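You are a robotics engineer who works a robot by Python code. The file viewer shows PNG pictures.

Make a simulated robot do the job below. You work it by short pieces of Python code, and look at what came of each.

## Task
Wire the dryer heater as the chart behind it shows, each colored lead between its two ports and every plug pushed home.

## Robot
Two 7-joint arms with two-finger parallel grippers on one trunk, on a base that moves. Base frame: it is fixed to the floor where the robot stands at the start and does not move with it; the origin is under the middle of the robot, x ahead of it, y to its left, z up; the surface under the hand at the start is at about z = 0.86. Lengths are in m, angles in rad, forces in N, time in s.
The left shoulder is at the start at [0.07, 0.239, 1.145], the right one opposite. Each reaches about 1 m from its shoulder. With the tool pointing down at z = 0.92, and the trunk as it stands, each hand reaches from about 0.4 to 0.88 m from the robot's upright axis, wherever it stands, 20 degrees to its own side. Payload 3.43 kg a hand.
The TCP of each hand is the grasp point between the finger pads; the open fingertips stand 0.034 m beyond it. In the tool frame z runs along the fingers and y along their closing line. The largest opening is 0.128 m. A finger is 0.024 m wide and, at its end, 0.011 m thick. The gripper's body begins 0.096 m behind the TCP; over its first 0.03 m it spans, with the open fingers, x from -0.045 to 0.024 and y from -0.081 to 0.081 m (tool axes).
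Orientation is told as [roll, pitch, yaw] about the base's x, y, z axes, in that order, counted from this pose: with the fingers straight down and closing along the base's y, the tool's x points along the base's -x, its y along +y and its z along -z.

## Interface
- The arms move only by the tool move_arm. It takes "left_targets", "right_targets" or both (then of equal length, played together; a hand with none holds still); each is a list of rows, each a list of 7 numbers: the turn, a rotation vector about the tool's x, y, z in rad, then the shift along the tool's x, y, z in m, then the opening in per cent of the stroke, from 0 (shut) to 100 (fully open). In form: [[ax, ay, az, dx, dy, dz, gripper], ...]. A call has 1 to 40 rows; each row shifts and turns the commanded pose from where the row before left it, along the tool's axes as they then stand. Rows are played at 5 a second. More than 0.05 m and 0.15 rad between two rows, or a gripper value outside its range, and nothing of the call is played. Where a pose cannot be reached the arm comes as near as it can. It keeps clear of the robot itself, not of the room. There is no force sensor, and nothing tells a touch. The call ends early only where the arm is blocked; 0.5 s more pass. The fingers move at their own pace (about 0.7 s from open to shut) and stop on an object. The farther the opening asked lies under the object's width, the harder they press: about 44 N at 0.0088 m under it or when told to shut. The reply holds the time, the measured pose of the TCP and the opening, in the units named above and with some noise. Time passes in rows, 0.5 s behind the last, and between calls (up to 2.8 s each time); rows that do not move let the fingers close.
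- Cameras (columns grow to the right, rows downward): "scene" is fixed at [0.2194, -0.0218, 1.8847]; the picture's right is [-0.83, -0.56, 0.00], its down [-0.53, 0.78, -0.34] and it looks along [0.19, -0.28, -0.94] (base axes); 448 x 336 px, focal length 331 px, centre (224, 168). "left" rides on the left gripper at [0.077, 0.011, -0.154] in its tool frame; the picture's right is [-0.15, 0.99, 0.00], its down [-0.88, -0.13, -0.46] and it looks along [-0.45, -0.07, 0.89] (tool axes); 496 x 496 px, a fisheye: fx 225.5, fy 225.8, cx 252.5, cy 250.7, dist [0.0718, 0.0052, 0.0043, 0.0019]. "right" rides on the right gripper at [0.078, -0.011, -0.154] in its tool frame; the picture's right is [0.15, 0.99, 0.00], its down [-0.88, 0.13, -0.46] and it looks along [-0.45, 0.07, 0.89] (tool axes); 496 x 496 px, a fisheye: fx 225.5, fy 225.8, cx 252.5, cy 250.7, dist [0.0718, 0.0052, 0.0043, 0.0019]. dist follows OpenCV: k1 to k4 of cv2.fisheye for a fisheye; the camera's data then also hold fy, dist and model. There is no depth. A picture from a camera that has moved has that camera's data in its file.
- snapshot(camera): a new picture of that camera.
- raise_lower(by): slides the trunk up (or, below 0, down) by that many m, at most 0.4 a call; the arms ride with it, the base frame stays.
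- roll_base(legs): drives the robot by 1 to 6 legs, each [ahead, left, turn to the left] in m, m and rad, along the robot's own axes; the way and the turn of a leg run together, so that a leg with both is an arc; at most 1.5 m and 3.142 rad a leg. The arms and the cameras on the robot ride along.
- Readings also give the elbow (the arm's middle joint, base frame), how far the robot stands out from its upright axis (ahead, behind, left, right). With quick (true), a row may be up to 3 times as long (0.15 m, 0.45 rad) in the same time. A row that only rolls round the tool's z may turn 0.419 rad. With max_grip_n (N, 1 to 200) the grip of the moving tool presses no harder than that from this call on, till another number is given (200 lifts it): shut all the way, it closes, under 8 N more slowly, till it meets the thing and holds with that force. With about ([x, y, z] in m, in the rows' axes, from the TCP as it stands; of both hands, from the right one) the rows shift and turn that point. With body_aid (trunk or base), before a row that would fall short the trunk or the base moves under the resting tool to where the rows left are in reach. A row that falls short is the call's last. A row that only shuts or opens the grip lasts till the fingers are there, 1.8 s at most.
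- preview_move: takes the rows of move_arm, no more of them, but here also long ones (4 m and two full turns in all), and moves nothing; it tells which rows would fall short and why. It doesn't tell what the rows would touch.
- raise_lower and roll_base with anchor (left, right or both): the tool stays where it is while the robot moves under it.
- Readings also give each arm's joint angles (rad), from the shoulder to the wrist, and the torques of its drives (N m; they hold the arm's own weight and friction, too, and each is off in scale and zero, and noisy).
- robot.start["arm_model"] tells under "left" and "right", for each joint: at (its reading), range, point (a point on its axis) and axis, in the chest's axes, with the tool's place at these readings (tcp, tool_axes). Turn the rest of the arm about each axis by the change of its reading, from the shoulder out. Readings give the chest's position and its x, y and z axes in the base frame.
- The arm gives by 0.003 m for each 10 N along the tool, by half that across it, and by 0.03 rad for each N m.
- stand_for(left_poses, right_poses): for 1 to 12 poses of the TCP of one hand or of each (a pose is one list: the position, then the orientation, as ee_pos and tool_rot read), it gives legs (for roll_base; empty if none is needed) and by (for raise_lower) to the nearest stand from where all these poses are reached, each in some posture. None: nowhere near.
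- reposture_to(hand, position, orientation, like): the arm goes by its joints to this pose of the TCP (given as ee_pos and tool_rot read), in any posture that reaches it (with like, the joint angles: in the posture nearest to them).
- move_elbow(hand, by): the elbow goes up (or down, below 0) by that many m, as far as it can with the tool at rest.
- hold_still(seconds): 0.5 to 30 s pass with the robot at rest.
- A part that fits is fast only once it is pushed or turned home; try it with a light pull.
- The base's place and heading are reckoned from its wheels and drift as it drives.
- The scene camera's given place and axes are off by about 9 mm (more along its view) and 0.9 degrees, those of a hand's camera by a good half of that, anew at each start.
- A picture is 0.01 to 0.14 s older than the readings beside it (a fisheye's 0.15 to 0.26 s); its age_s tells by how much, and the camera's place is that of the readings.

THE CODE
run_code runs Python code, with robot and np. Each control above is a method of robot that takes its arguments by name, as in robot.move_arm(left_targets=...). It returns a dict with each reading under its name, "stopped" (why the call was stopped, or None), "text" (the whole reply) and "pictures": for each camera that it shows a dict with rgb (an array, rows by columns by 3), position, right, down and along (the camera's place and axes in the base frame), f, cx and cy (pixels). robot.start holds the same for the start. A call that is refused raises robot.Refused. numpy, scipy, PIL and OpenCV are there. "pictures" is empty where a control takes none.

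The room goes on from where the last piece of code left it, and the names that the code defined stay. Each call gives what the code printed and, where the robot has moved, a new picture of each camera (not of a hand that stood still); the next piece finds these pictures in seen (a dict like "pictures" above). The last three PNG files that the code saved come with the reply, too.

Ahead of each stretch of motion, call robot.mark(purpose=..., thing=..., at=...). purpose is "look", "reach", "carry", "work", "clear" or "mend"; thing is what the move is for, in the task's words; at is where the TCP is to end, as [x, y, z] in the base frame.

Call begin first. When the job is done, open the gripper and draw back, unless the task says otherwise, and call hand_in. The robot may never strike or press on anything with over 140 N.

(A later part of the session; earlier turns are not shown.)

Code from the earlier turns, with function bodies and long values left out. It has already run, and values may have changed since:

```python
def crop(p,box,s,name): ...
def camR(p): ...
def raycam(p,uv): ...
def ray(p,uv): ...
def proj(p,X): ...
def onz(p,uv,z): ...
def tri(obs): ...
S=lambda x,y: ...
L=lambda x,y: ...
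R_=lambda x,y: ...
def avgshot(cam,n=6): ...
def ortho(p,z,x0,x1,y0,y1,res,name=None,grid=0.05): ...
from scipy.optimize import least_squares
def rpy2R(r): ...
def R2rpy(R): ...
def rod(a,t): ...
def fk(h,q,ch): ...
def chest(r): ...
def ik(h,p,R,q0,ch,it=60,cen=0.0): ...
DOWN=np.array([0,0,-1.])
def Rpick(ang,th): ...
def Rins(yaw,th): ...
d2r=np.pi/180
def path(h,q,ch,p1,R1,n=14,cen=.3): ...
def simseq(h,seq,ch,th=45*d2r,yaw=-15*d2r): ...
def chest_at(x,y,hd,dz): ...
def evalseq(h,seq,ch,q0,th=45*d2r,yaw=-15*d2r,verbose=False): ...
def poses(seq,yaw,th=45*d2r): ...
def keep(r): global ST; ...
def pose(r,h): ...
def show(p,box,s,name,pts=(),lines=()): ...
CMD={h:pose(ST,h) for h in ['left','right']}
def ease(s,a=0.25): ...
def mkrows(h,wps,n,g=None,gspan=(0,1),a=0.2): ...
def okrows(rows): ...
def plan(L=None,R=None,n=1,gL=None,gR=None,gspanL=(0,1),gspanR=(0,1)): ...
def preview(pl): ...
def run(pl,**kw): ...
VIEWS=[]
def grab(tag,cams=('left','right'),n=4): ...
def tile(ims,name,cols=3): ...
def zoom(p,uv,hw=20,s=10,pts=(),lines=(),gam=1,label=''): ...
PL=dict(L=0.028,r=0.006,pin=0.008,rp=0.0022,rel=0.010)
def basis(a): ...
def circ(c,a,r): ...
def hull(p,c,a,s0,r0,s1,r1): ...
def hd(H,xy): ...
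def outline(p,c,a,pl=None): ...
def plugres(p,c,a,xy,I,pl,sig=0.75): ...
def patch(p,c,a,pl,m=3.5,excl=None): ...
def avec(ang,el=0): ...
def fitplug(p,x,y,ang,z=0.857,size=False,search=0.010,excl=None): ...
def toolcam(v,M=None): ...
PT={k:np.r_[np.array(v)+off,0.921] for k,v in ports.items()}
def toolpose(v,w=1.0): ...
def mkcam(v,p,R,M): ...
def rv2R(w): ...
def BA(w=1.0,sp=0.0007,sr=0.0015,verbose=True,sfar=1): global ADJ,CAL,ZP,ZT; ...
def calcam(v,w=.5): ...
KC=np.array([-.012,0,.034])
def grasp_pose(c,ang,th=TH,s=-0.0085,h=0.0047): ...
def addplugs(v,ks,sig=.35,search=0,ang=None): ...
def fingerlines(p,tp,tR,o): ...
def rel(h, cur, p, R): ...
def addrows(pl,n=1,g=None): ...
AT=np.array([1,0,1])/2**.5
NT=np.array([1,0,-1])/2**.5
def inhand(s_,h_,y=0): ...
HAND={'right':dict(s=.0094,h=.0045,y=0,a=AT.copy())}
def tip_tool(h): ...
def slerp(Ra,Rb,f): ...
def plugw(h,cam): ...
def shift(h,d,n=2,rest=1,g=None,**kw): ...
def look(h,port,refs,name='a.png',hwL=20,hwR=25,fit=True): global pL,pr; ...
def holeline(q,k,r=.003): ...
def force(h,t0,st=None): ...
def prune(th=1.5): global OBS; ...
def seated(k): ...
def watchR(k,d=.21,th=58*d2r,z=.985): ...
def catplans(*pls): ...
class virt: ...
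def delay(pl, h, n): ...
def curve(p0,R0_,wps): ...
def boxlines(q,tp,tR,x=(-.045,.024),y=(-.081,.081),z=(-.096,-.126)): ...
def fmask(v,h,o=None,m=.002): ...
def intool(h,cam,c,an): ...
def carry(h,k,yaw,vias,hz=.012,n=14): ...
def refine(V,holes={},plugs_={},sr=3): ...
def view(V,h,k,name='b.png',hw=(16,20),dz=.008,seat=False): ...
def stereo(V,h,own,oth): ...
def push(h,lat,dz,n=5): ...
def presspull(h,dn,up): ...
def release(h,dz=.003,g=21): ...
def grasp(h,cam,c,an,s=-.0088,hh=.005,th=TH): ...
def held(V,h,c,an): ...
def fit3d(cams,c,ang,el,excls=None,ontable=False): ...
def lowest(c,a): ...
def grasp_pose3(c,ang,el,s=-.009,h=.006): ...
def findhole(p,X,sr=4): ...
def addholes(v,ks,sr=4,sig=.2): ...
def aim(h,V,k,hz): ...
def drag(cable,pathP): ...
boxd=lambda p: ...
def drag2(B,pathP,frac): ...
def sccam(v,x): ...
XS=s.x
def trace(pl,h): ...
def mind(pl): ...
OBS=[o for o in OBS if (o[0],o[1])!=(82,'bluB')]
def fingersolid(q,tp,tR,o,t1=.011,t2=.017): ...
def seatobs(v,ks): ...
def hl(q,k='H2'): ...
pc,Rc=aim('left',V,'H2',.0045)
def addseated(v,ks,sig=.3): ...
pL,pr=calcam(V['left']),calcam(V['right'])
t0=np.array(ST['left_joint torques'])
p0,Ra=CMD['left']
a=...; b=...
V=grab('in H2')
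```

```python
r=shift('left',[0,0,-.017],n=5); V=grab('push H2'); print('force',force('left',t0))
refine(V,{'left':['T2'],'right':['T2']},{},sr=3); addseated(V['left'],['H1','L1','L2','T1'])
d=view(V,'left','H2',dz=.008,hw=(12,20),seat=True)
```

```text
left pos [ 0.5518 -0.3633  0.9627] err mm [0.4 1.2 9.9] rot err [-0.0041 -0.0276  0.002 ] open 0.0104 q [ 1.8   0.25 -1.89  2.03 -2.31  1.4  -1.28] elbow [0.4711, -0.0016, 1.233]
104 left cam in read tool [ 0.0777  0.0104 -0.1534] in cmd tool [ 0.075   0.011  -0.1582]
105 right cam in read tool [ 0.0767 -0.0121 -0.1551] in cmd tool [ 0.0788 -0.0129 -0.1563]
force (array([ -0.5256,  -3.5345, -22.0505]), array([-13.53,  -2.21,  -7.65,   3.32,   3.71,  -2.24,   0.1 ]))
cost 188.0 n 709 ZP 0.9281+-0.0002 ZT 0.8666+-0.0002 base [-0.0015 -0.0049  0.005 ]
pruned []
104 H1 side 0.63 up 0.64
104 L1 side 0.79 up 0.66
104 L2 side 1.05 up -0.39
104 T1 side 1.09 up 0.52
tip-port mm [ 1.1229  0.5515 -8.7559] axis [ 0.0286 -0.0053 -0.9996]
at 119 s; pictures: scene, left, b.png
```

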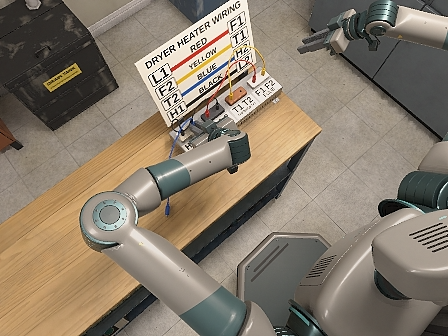

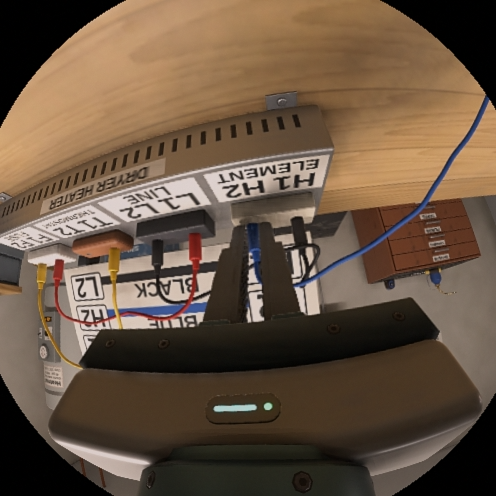

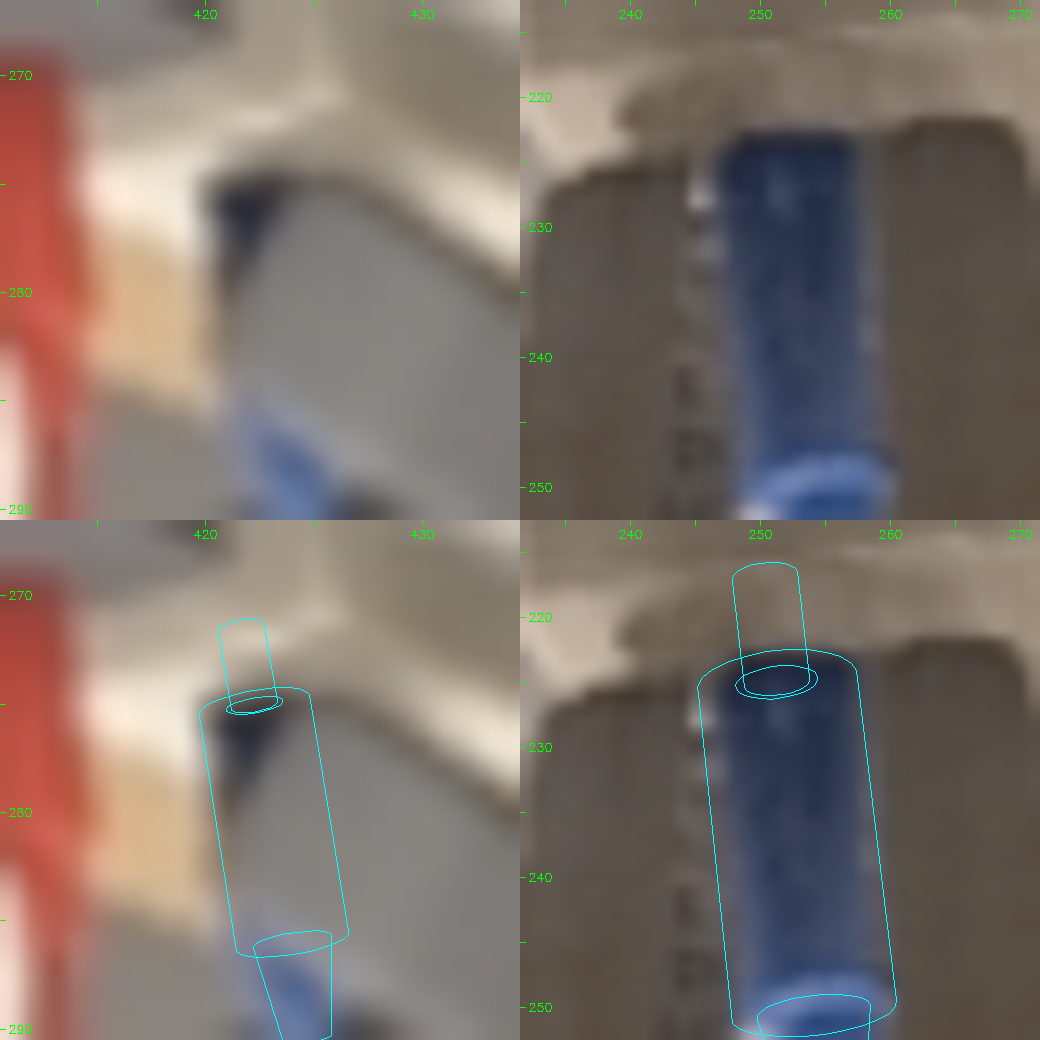

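```python
r=presspull('left',0,.0138); V=grab('pull H2',('left','right','scene')); print('force',force('left',t0))
refine(V,{'left':['T2'],'right':['T2']},{},sr=3); addseated(V['left'],['H1','L1','L2','T1'])
d=view(V,'left','H2',dz=.008,hw=(12,20),seat=True)
sc=sccam(V['scene'],XS); X=onz(sc,(167.5,213.5),ZT+.003); print(X)
c,an,_,rms=fitplug(sc,X[0],X[1],100*d2r,z=ZT+.003,search=.008); print(c,an/d2r)
tile([zoom(sc,proj(sc,c),20,15,lines=outline(sc,c,avec(an))),zoom(sc,proj(sc,c),20,15)],'a.png',2)
```

```text
left pos [ 0.5528 -0.3648  0.9636] err mm [ 1.4 -0.3 -3. ] rot err [ 0.0021 -0.0002 -0.0052] open 0.0104 q [ 1.81  0.26 -1.88  2.02 -2.26  1.38 -1.3 ] elbow [0.4691, -0.0009, 1.2383]
106 left cam in read tool [ 0.0774  0.0108 -0.1545] in cmd tool [ 0.0785  0.0116 -0.1514]
107 right cam in read tool [ 0.0773 -0.013  -0.1556] in cmd tool [ 0.0782 -0.0142 -0.156 ]
force (array([-1.5669, -0.3444,  3.0247]), array([ 1.85,  0.34,  1.44,  0.3 , -0.31, -0.19,  0.  ]))
cost 188.8 n 713 ZP 0.9281+-0.0001 ZT 0.8666+-0.0002 base [-0.0015 -0.0049  0.005 ]
pruned []
106 H1 side -0.17 up 0.41
106 L1 side 0.05 up 0.67
106 L2 side 0.36 up -0.40
106 T1 side 0.47 up 0.48
tip-port mm [ 0.481  -0.1126 -8.7644] axis [-0.0017  0.0023 -1.    ]
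[ 0.4864 -0.1109  0.8696]
[ 0.4935 -0.1179  0.8696] 124.70639710382109
at 120 s; pictures: scene, b.png, a.png
```

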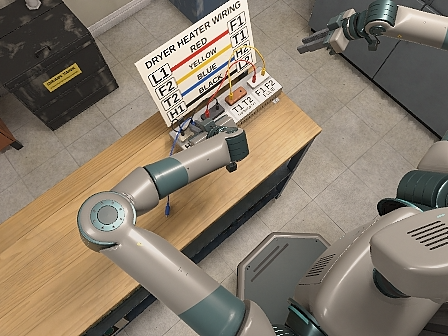

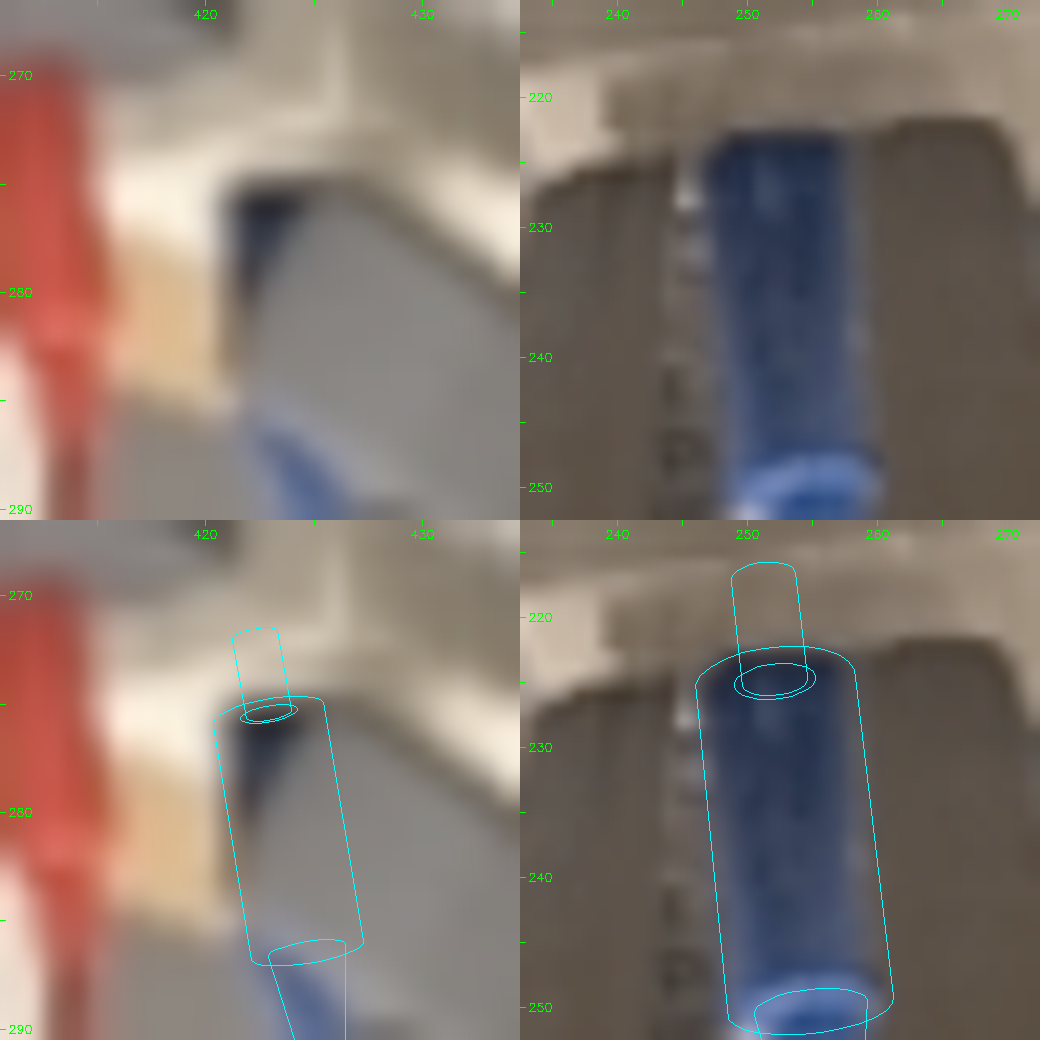

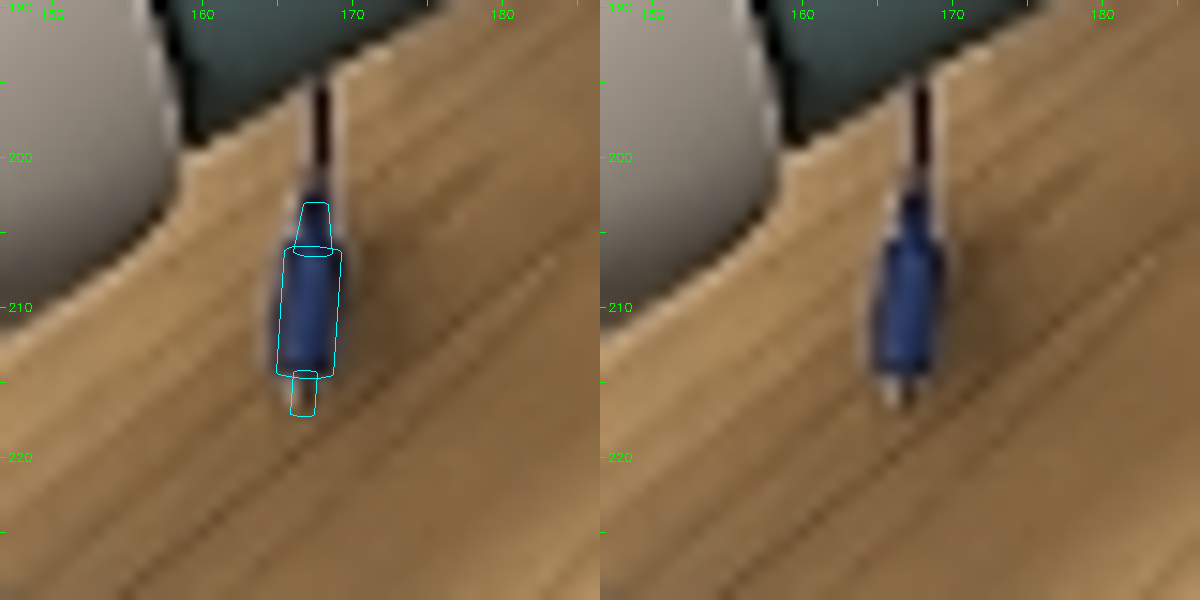

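```python
cB=np.array([.4935,-.118,.870]); pg,Rg=grasp_pose3(cB,121*d2r,-18*d2r)
with virt() as vv:
    a=vv.add(release('left',.003,g=17)); p0,Ra=CMD['left']
    b=vv.add(plan(L=[(p0-.055*Ra[:,2],slerp(Ra,Rg,.05)),(np.array([.49,-.25,1.03]),slerp(Ra,Rg,.6)),(pg+[0,0,.045],Rg)],n=12))
pl=addrows(catplans(a,b),1); r=preview(pl)
if 'every row' in r['text']:
    robot.mark(purpose='reach',thing='blue lead, second plug',at=[float(v) for v in pg])
    r=run(pl); V=grab('over bluB',('left','right','scene'))
    refine(V,{'right':['T2']},{},sr=3); addseated(V['right'],['H1','H2','L1','T1','F1','F2'])
    pL=calcam(V['left']); sc=sccam(V['scene'],XS)
    tile([zoom(pL,proj(pL,cB),40,7.5),zoom(sc,proj(sc,cB),20,15)],'b.png',2)
```

```text
17 rows: every row is in reach
left pos [ 0.5029 -0.1294  0.948 ] err mm [1.6 1.6 0.2] rot err [ 0.0024  0.0014 -0.0013] open 0.0215 q [ 1.8   0.49 -1.87  1.72 -1.23  1.8  -2.78] elbow [0.4668, 0.0988, 1.2263]
109 left cam in read tool [ 0.076   0.0095 -0.1542] in cmd tool [ 0.0761  0.0117 -0.1544]
110 right cam in read tool [ 0.0773 -0.0125 -0.1556] in cmd tool [ 0.0786 -0.0141 -0.1561]
cost 189.4 n 715 ZP 0.9281+-0.0001 ZT 0.8666+-0.0002 base [-0.0015 -0.0049  0.005 ]
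pruned []
110 H1 side -1.78 up 0.48
110 H2 side 0.34 up 1.25
110 L1 side -0.06 up 1.17
110 T1 side -0.08 up 1.39
110 F1 side 0.29 up 0.50
110 F2 side -0.47 up 1.17
at 124 s; pictures: scene, left, b.png
```

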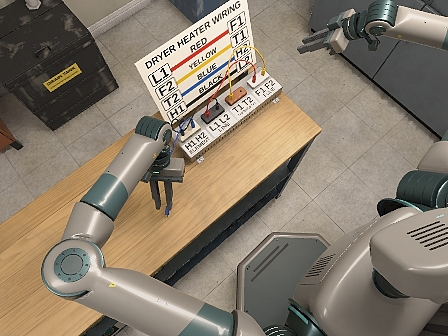

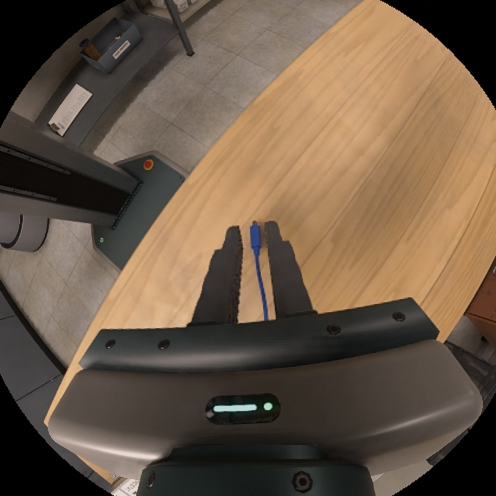

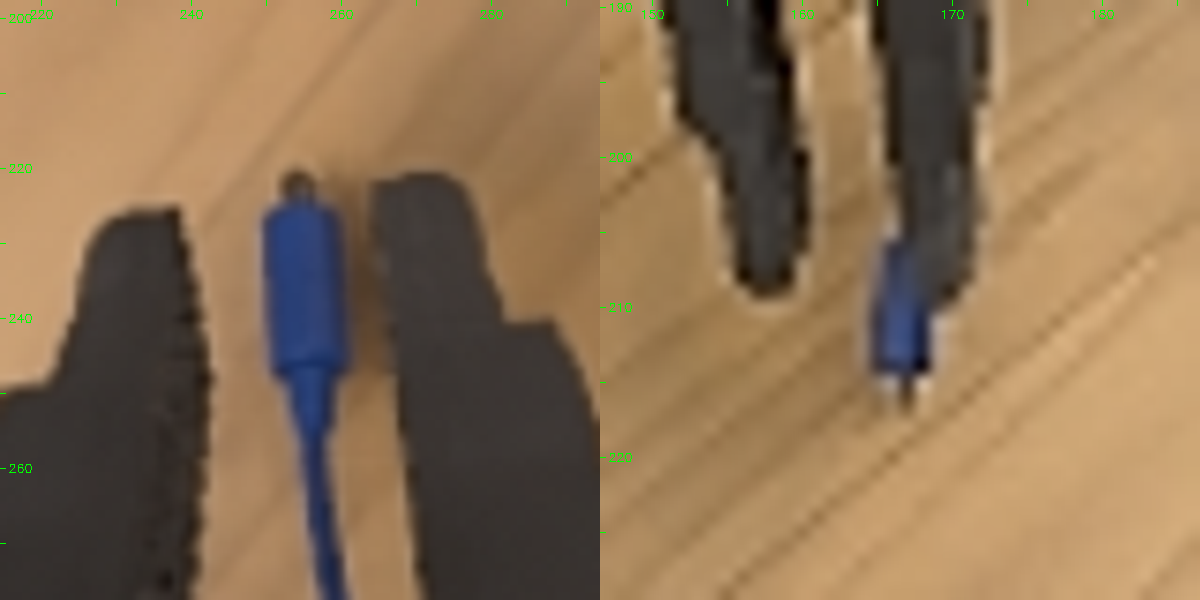

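```python
print('right sees at',proj(calcam(V['right']),cB))
for i,h,c0,a0,e0 in [(54,'left',np.array([.5277,-.1862,.8712]),116.8,-25.7),(52,'left',np.array([.5295,-.1856,.8713]),117.8,-25.9),(82,'right',np.array([.4889,-.2955,.8723]),91.8,-28.8)]:
    cc,aa,ee=fit3d([calcam(VIEWS[i])],c0,a0*d2r,-20*d2r,[fmask(VIEWS[i],h,m=.001)],True); print(i,cc,aa/d2r,ee/d2r,'stereo was',e0)
X=onz(pL,(255,236),.870)
for e0 in (-10,-25):
    c,an,el=fit3d([pL],X,120*d2r,e0*d2r,[fmask(V['left'],'left',m=.001)],True); print(c,an/d2r,el/d2r)
# the lead's line in 3D from the scene view and the left view taken at H2
def ridge(q,uvs): return [ray(q,uv) for uv in uvs]
q1=calcam(VIEWS[106]); s1=sccam(VIEWS[108],XS)
tile([zoom(pL,proj(pL,c),25,12,lines=outline(pL,c,avec(an,el))),zoom(q1,(465,130),30,10,lines=[proj(q1,np.array([c-avec(an,e*d2r)*t for t in np.linspace(.015,.09,8)])) for e in (-10,-20,-30)])],'b.png',2)
```

```text
right sees at [497.6733 255.1125]
54 [ 0.5275 -0.1859  0.8731] 117.14590301876413 -31.27329973703258 stereo was -25.7
52 [ 0.5297 -0.1852  0.8736] 120.15571982913495 -32.964807806473814 stereo was -25.9
82 [ 0.4885 -0.295   0.8751] 91.44271971611442 -38.179672677851485 stereo was -28.8
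[ 0.4935 -0.1162  0.8735] 118.89858198139378 -32.59242419107667
[ 0.4935 -0.1162  0.8735] 118.89858180715801 -32.59242385618085
at 124 s; pictures: b.png
```

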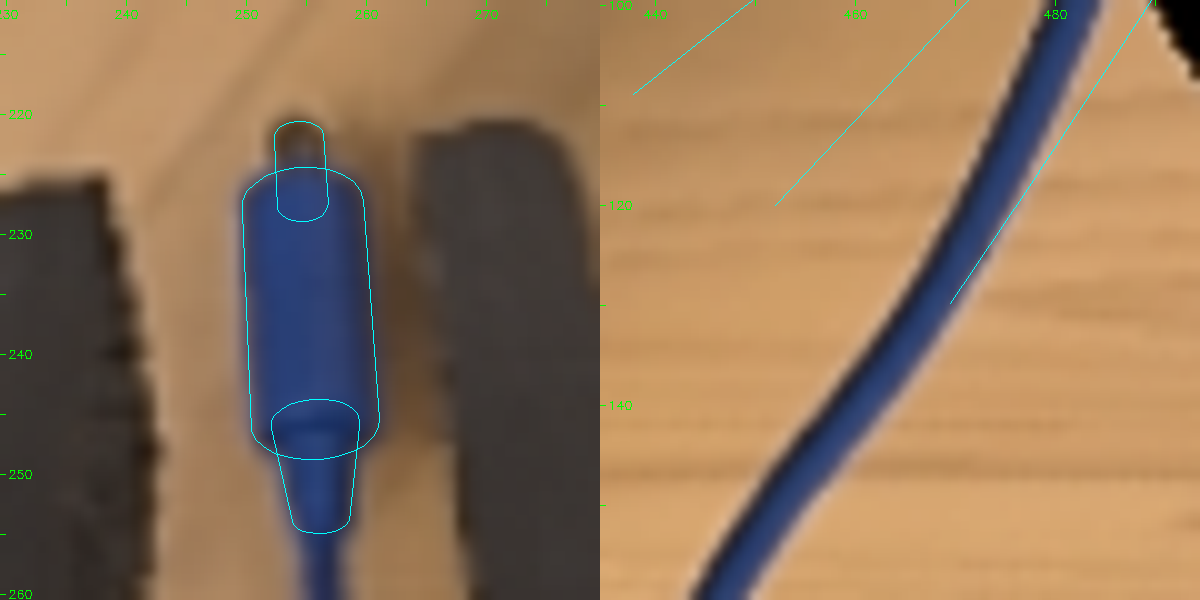

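```python
el=-25.5*d2r; c=onz(pL,proj(pL,c),.8714); print(c)
pg,Rg=grasp_pose3(c,an,el,s=-.009,h=.006); pc,Rc=rel('left',pL,pg,Rg)
pl=plan(L=[(pc+[0,0,.016],Rc),(pc,Rc)],n=5); pl=addrows(addrows(addrows(pl,1),1,{'left':0}),1)
r=run(pl); V=grab('grasp bluB',('left','right','scene'))
pL=calcam(V['left']); ct=pL['tR'].T@(c-pL['tp']); print('s h y',(ct-KC)@AT,(ct-KC)@NT,ct[1])
HAND['left']=dict(s=.009,h=.006,y=0,a=AT.copy()); cw,aw=plugw('left',pL)
tile([zoom(pL,proj(pL,cw),25,12,gam=.7,lines=outline(pL,cw,aw) if ov else []) for ov in (0,1)],'b.png',2)
# the yellow arch near T2
def hl(q,k):
    ax=np.array([PT[k]+[0,0,z] for z in np.arange(0,.141,.02)]); return dict(lines=[proj(q,ax)],pts=list(proj(q,ax)))
qs=[(calcam(V['right']),45),(sccam(V['scene'],XS),32),(calcam(VIEWS[94]),50),(calcam(VIEWS[106]),70)]
tile([zoom(q,np.clip(proj(q,PT['T2']+[0,0,.06]),w,496-w),w,280/w,gam=.8,label=str(q['i']),**hl(q,'T2')) for q,w in qs],'a.png',2)
```

```text
[ 0.4934 -0.1162  0.8714]
left pos [ 0.4984 -0.1261  0.9056] err mm [ 1.3 -0.4  0. ] rot err [ 0.0007  0.0049 -0.001 ] open 0.0105 q [ 1.76  0.56 -1.88  1.83 -1.34  1.65 -2.78] elbow [0.4564, 0.1283, 1.2042]
112 left cam in read tool [ 0.0768  0.0103 -0.1525] in cmd tool [ 0.0755  0.0119 -0.1531]
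113 right cam in read tool [ 0.0773 -0.0128 -0.1556] in cmd tool [ 0.0786 -0.014  -0.1561]
s h y 0.009520881499334782 0.006939481348549761 0.0011808986966228188
at 126 s; pictures: scene, left, b.png, a.png
```

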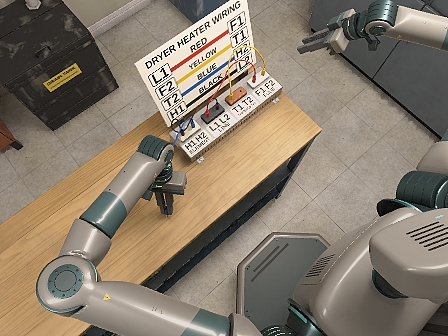

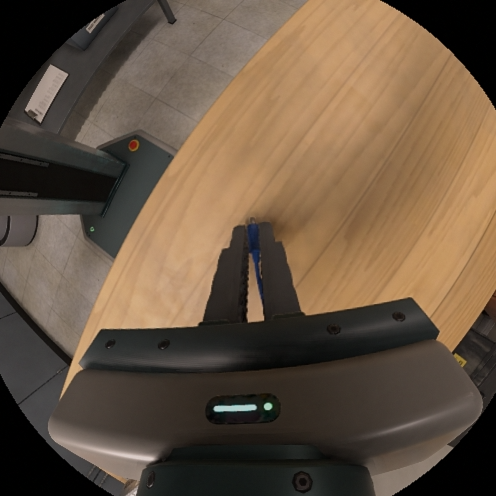

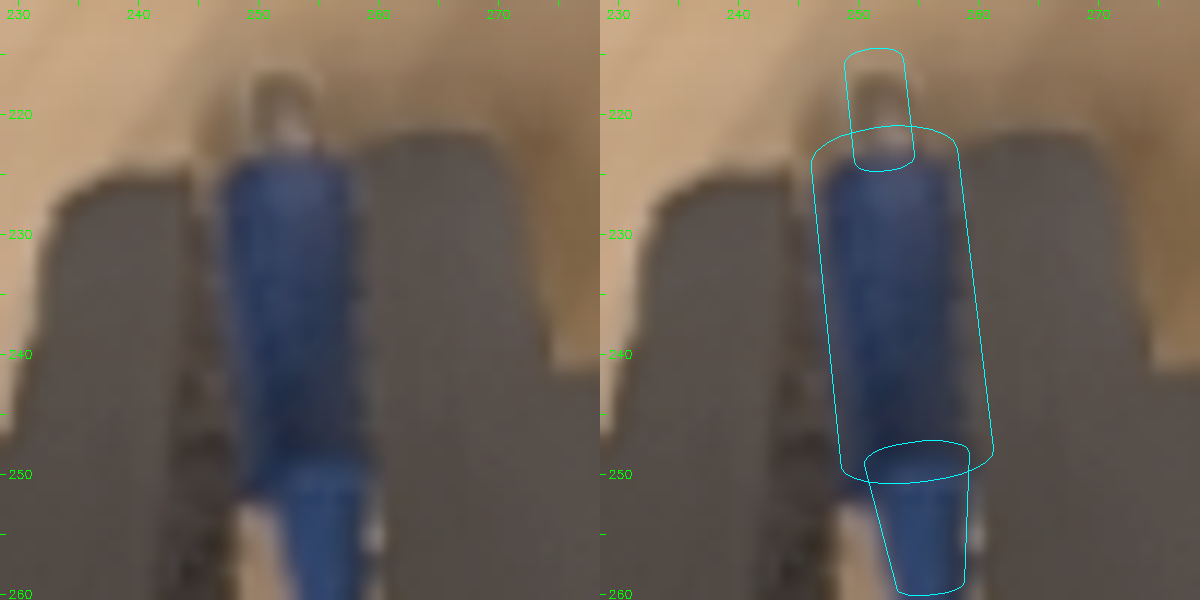

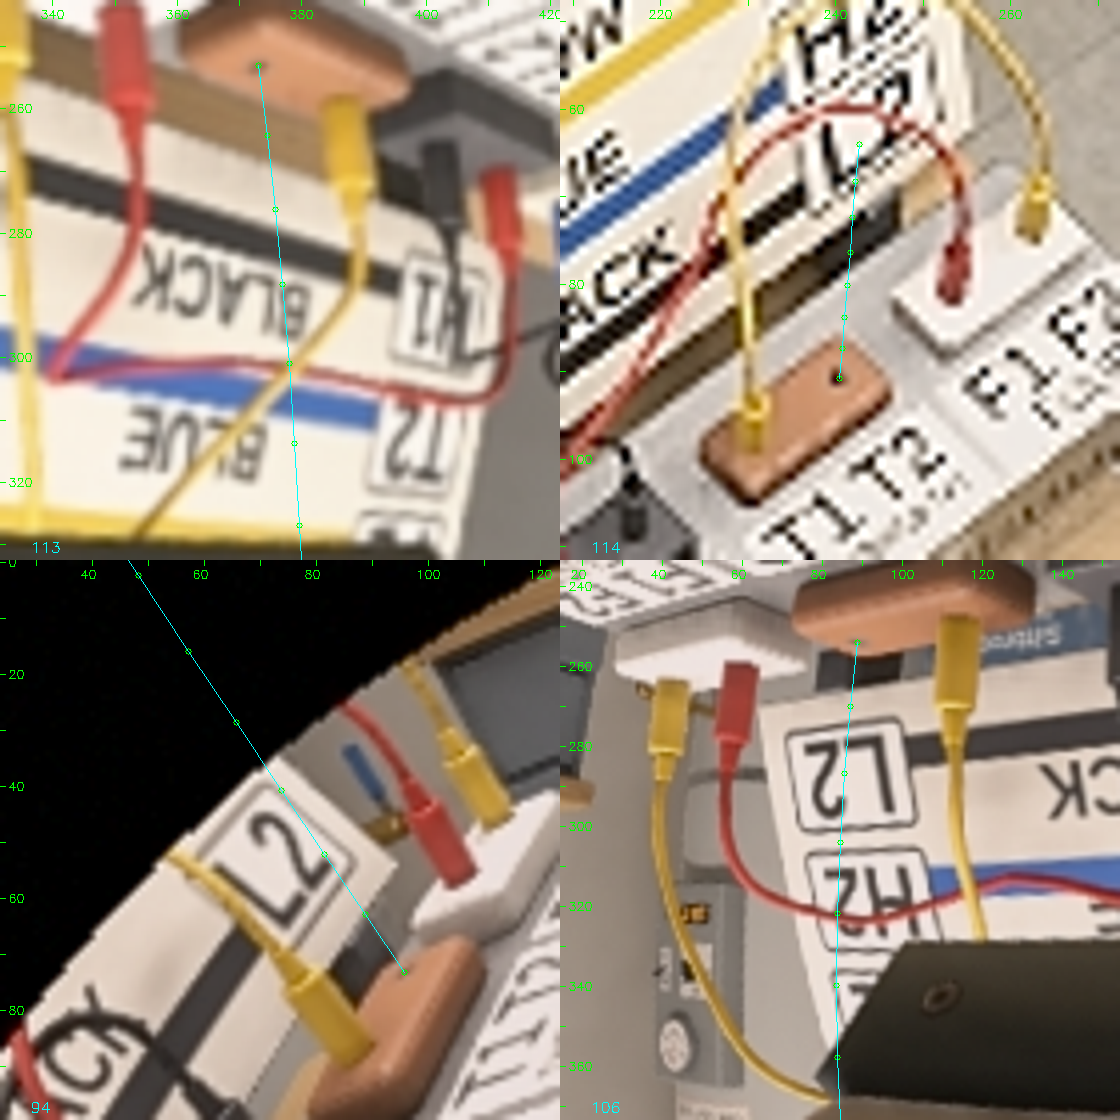

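```python
HAND['left']=dict(s=.0074,h=.0055,y=0,a=AT.copy())
wL,ph=carry('left','T2',-20,[('p0',[0.003,-0.04,.08],.12),('abs',[.51,-.35,1.14],.55),('ph',[0.002,.03,.08],.9)],hz=.013)
pl=addrows(plan(L=wL,n=18),1); r=preview(pl)
print([round(float(np.linalg.norm(P_+R__@inhand(-.012,.0057)-PT['H2']-[0,0,.035])),3) for P_,R__ in zip(pl['left'][1],pl['left'][2])])
if 'every row' in r['text']:
    robot.mark(purpose='carry',thing='blue lead, second plug to port T2',at=[float(v) for v in ph-[0,0,.022]])
    r=run(pl); V=grab('hover T2')
    refine(V,{'left':['T2'],'right':['T2']},{},sr=3); addseated(V['left'],['F2','F1','T1','L1'])
    d=view(V,'left','T2',dz=.018,hw=(20,26))
```

```text
19 rows: every row is in reach
[0.265, 0.261, 0.249, 0.23, 0.205, 0.183, 0.168, 0.162, 0.163, 0.168, 0.168, 0.168, 0.173, 0.182, 0.194, 0.199, 0.2, 0.2, 0.201]
left pos [ 0.5018 -0.5584  0.9822] err mm [-1.1 -1.5 -2.8] rot err [-0.0015 -0.0001 -0.0043] open 0.0105 q [ 1.91 -0.2  -1.91  1.6  -2.06  1.26 -1.31] elbow [0.4101, -0.1856, 1.2711]
115 left cam in read tool [ 0.0765  0.0119 -0.1536] in cmd tool [ 0.0789  0.011  -0.1519]
116 right cam in read tool [ 0.0773 -0.0128 -0.1556] in cmd tool [ 0.0785 -0.014  -0.1562]
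weak 116 T2 0.56
cost 191.1 n 717 ZP 0.9281+-0.0001 ZT 0.8666+-0.0002 base [-0.0015 -0.0049  0.005 ]
pruned []
115 F2 side 0.17 up 0.69
115 F1 side -0.46 up -0.19
115 T1 side -0.24 up 1.36
115 L1 side -0.67 up 0.38
tip-port mm [-0.4844 -1.6338 11.8803] axis [-0.001  -0.0016 -1.    ]
at 130 s; pictures: scene, left, b.png
```

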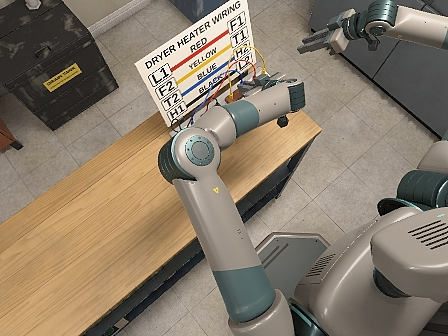

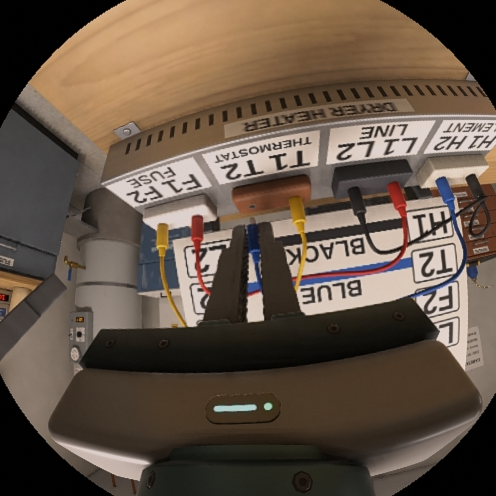

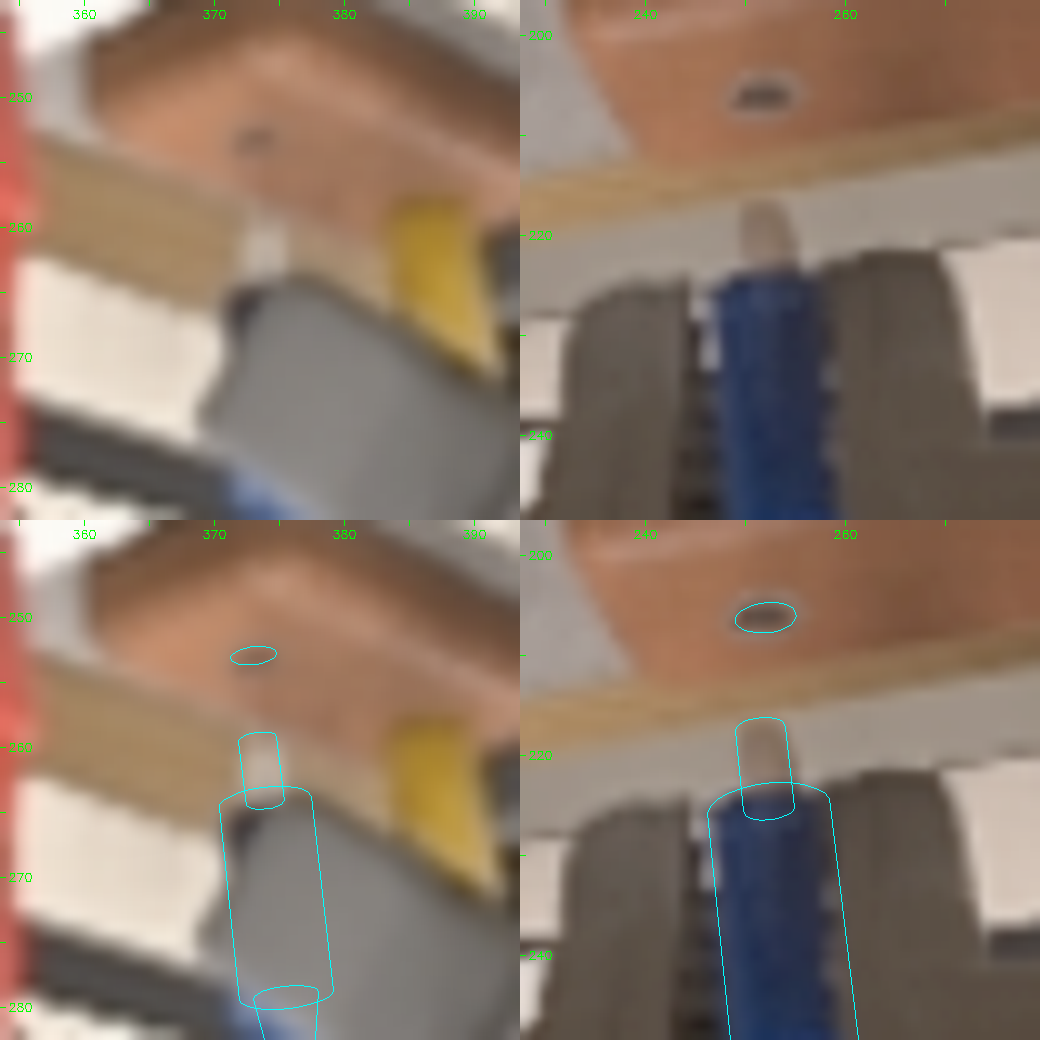

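```python
OBS.append([V['right']['i'],'T2',np.array([373.1,253.2]),.25])
e=1.0*d2r; HAND['left'].update(s=.0071,h=.0052,y=.0006,a=AT*np.cos(e)+NT*np.sin(e))
pc,Rc=aim('left',V,'T2',.002); print(pc-CMD['left'][0])
r=run(addrows(plan(L=[(pc,Rc)],n=3),2)); V=grab('near T2')
def addseatobs(v,ks,sig=.35):
    # seated plugs as extra reference points
    p=calcam(v)
    for k in ks:
        w=np.zeros(2); d=seated(k)-p['position']; d/=np.linalg.norm(d); e1=np.cross(d,DOWN); e1/=np.linalg.norm(e1)
        for it in range(3):
            c0=seated(k)+e1*w[0]/1e3-DOWN*w[1]/1e3; xy,I=patch(p,c0,DOWN,PL)
            f=lambda u:plugres(p,c0+e1*u[0]/1e3-DOWN*u[1]/1e3,DOWN,xy,I,PL)
            jac=lambda u:np.stack([(f(u+e*.1)-f(u-e*.1))/.2 for e in np.eye(2)],1)
            w=w+least_squares(f,np.zeros(2),jac,max_nfev=15).x
        PT.setdefault('s'+k,seated(k)); OBS.append([v['i'],'s'+k,proj(p,seated(k)+e1*w[0]/1e3-DOWN*w[1]/1e3),sig])
for i in (115,76,78,72,74,106,102,100): addseatobs(VIEWS[i],['F1','L1'] if i<80 else ['F1','L1','T1'] if i<110 else ['F2','F1','L1','T1','H2'])
addseatobs(V['left'],['F2','F1','L1','T1','H2'])
refine(V,{},{})
d=view(V,'left','T2',dz=.004,hw=(12,16))
```

```text
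[-0.0004  0.0012 -0.0107]
left pos [ 0.5014 -0.5556  0.9732] err mm [-1.1  0.1 -1.1] rot err [ 0.0014  0.0008 -0.0021] open 0.0105 q [ 1.9  -0.21 -1.93  1.61 -2.09  1.27 -1.27] elbow [0.4135, -0.1889, 1.2656]
117 left cam in read tool [ 0.0777  0.0109 -0.1532] in cmd tool [ 0.079   0.0108 -0.1533]
118 right cam in read tool [ 0.0772 -0.0128 -0.1556] in cmd tool [ 0.0785 -0.0141 -0.1561]
cost 197.3 n 773 ZP 0.9281+-0.0001 ZT 0.8666+-0.0002 base [-0.0015 -0.0049  0.005 ]
pruned []
tip-port mm [-0.0419  1.6468  2.5831] axis [ 0.0009  0.0026 -1.    ]
at 131 s; pictures: scene, left, b.png
```

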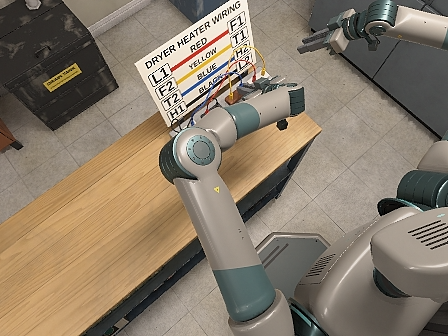

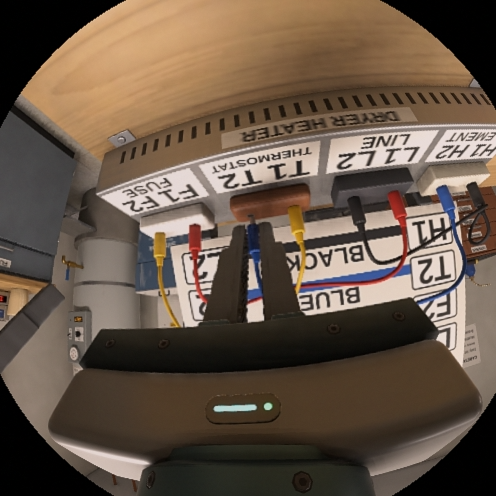

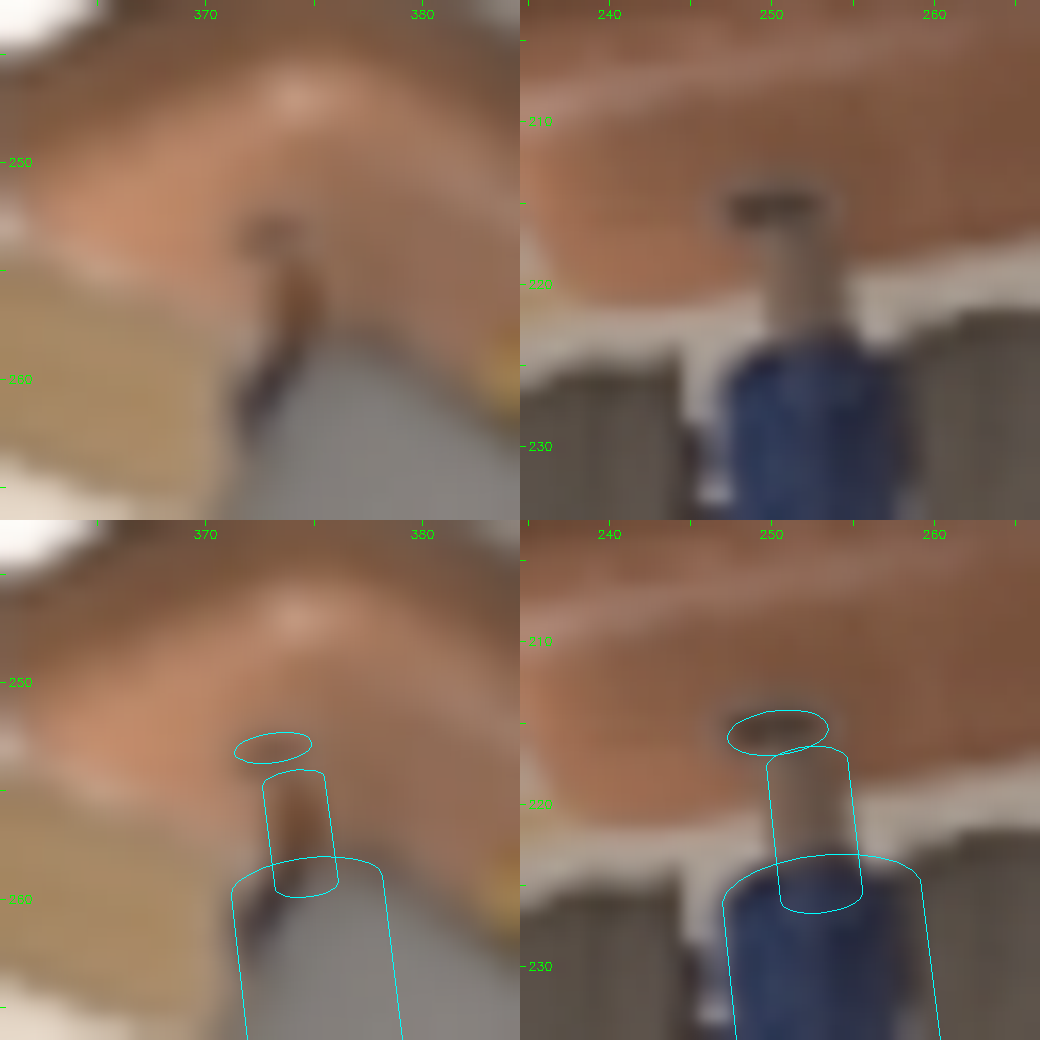

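```python
HAND['left'].update(y=.0004)
robot.mark(purpose='work',thing='blue lead, push plug into T2',at=[float(v) for v in CMD['left'][0]-[0,.001,.011]])
t0=np.array(ST['left_joint torques']); p0,Ra=CMD['left']
with virt() as vv:
    a=vv.add(plan(L=[(p0+[-.0001,-.0014,-.001],Ra)],n=1)); b=vv.add(plan(L=[(p0+[-.0001,-.0014,-.0065],Ra)],n=2))
r=run(addrows(catplans(a,b),1)); V=grab('in T2'); print('force',force('left',t0))
addseatobs(V['left'],['F2','F1','L1','T1','H2']); refine(V,{},{})
d=view(V,'left','T2',dz=.004,hw=(12,16))
```

```text
left pos [ 0.5032 -0.557   0.9692] err mm [0.8 0.1 1.4] rot err [ 0.     -0.0029 -0.0021] open 0.0105 q [ 1.89 -0.22 -1.94  1.61 -2.1   1.27 -1.27] elbow [0.4132, -0.1914, 1.2616]
119 left cam in read tool [ 0.0793  0.0098 -0.1552] in cmd tool [ 0.0782  0.0105 -0.1555]
120 right cam in read tool [ 0.0758 -0.0131 -0.1552] in cmd tool [ 0.0775 -0.0129 -0.1551]
force (array([ 1.4944, -1.6264, -4.2614]), array([-1.84, -0.6 , -1.23,  0.1 ,  0.33, -0.42,  0.03]))
cost 198.4 n 783 ZP 0.9280+-0.0001 ZT 0.8666+-0.0002 base [-0.0015 -0.0049  0.005 ]
pruned []
tip-port mm [ 0.0162 -0.014  -0.8346] axis [ 0.0049  0.0019 -1.    ]
at 132 s; pictures: scene, left, b.png
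```

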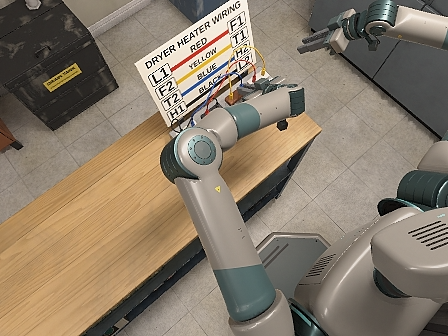

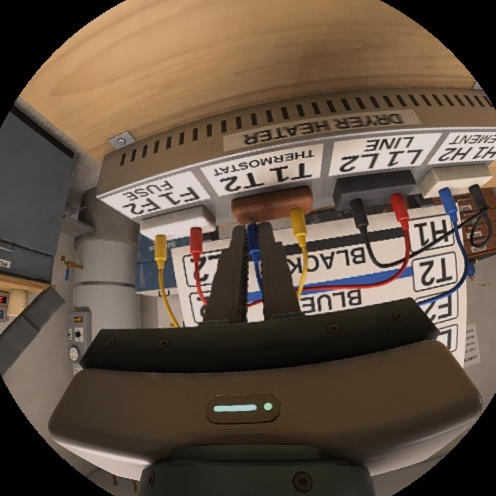

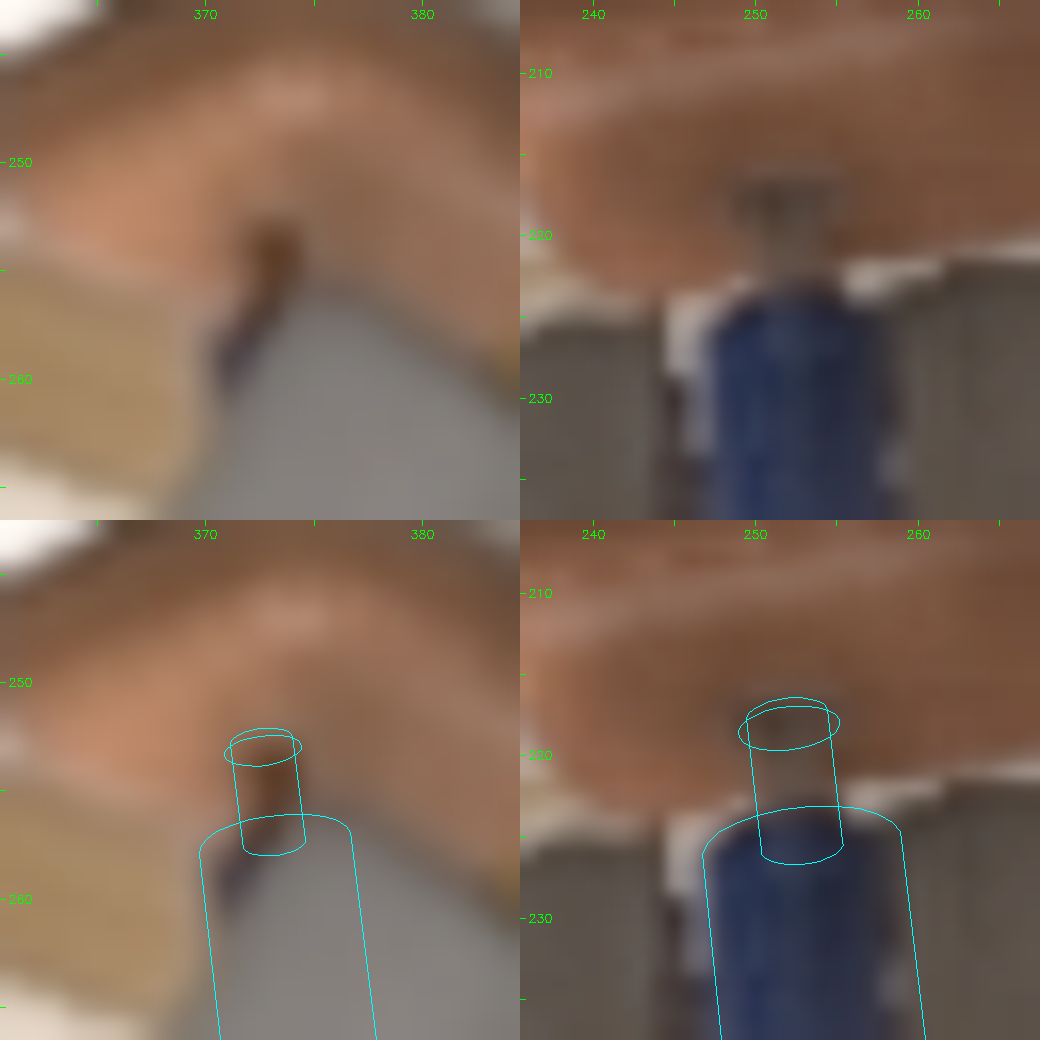

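```python
r=shift('left',[0,0,-.0175],n=5); V=grab('push T2'); print('force',force('left',t0))
addseatobs(V['left'],['F2','F1','L1','T1','H2']); refine(V,{},{})
d=view(V,'left','T2',dz=.008,hw=(14,20),seat=True)
```

```text
left pos [ 0.5028 -0.5578  0.9618] err mm [ 0.4 -0.7 11.5] rot err [-0.0094 -0.0229  0.0028] open 0.0105 q [ 1.88 -0.22 -1.95  1.61 -2.14  1.27 -1.24] elbow [0.4124, -0.1975, 1.2544]
121 left cam in read tool [ 0.0792  0.0104 -0.1547] in cmd tool [ 0.0744  0.0094 -0.1603]
122 right cam in read tool [ 0.0778 -0.0124 -0.1536] in cmd tool [ 0.0785 -0.0126 -0.1563]
force (array([  1.3974,  -2.7436, -22.09  ]), array([-13.04,  -3.91,  -6.21,   3.92,   3.4 ,  -1.84,   0.02]))
cost 200.3 n 793 ZP 0.9281+-0.0001 ZT 0.8666+-0.0002 base [-0.0015 -0.0049  0.005 ]
pruned []
tip-port mm [ 0.4471 -0.1789 -9.2564] axis [ 0.0243 -0.0078 -0.9997]
at 133 s; pictures: scene, left, b.png
```

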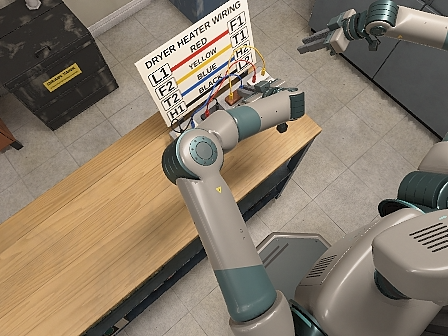

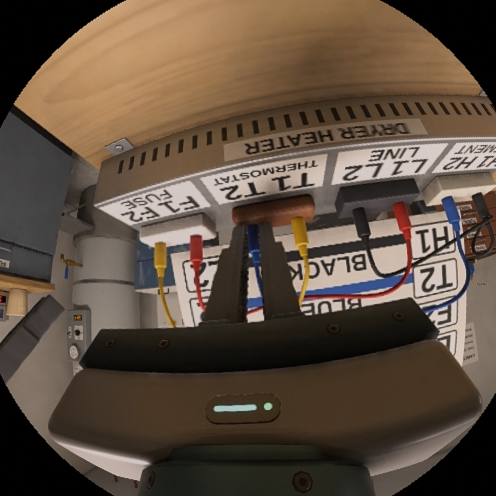

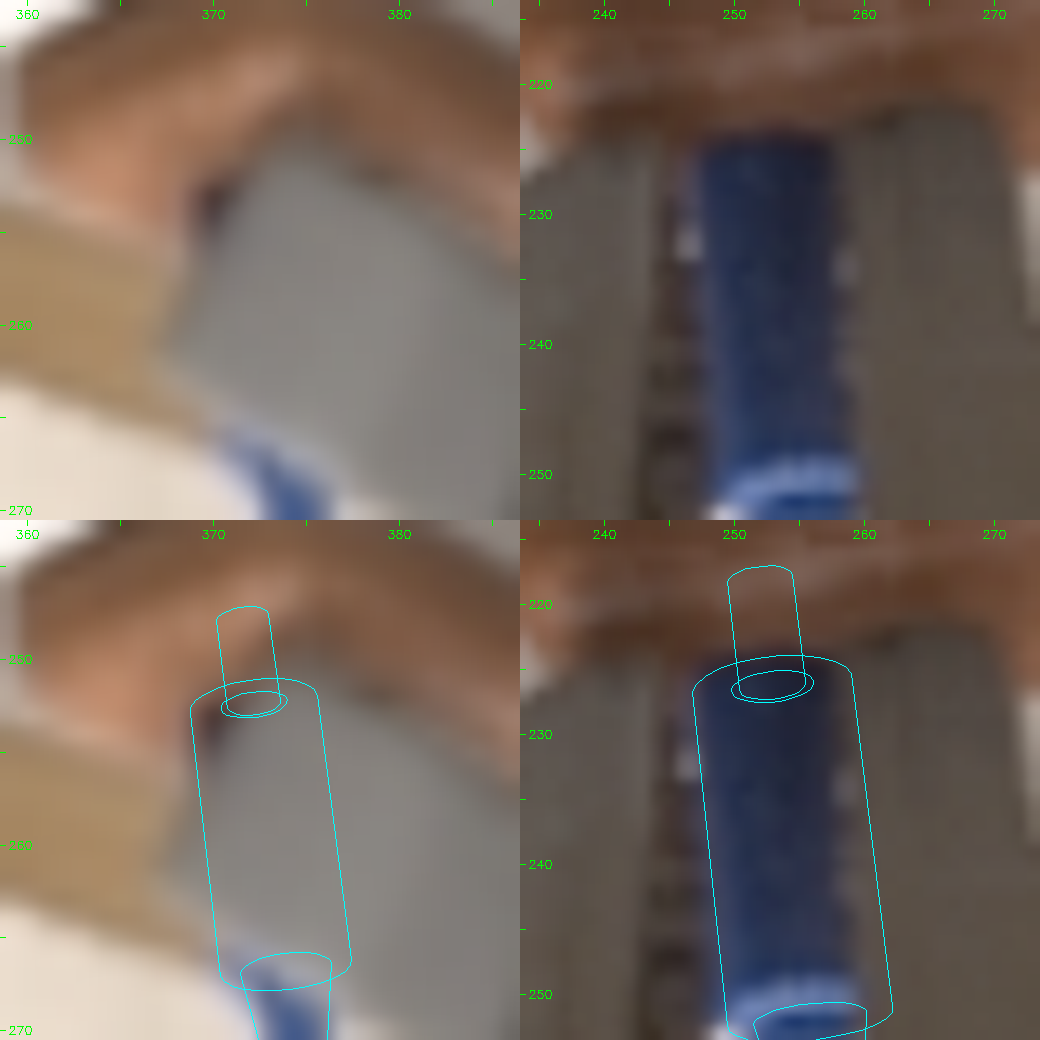

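```python
r=presspull('left',0,.0145); V=grab('pull T2',('left','right','scene')); print('force',force('left',t0))
addseatobs(V['left'],['F2','F1','L1','T1','H2']); refine(V,{},{})
d=view(V,'left','T2',dz=.008,hw=(14,20),seat=True)
tile([show(calcam(V['right']),(310,220,470,340),4.2,None),show(V['scene'],(165,30,285,150),4.2,None)],'a.png',2)
```

```text
left pos [ 0.5023 -0.5581  0.9603] err mm [-0.1 -1.  -4.5] rot err [0.0034 0.0022 0.0024] open 0.0105 q [ 1.88 -0.22 -1.94  1.61 -2.11  1.27 -1.26] elbow [0.4132, -0.1903, 1.2627]
123 left cam in read tool [ 0.0768  0.0135 -0.1552] in cmd tool [ 0.0794  0.012  -0.1522]
124 right cam in read tool [ 0.0801 -0.0115 -0.1532] in cmd tool [ 0.0796 -0.0128 -0.1536]
force (array([-1.6346,  0.4145,  3.7738]), array([ 2.61,  0.69,  1.36, -0.07, -0.33,  0.01, -0.07]))
cost 201.7 n 803 ZP 0.9280+-0.0001 ZT 0.8666+-0.0002 base [-0.0015 -0.0049  0.005 ]
pruned []
tip-port mm [ 0.1483 -0.003  -9.3432] axis [-0.0006  0.0034 -1.    ]
at 134 s; pictures: scene, b.png, a.png
```

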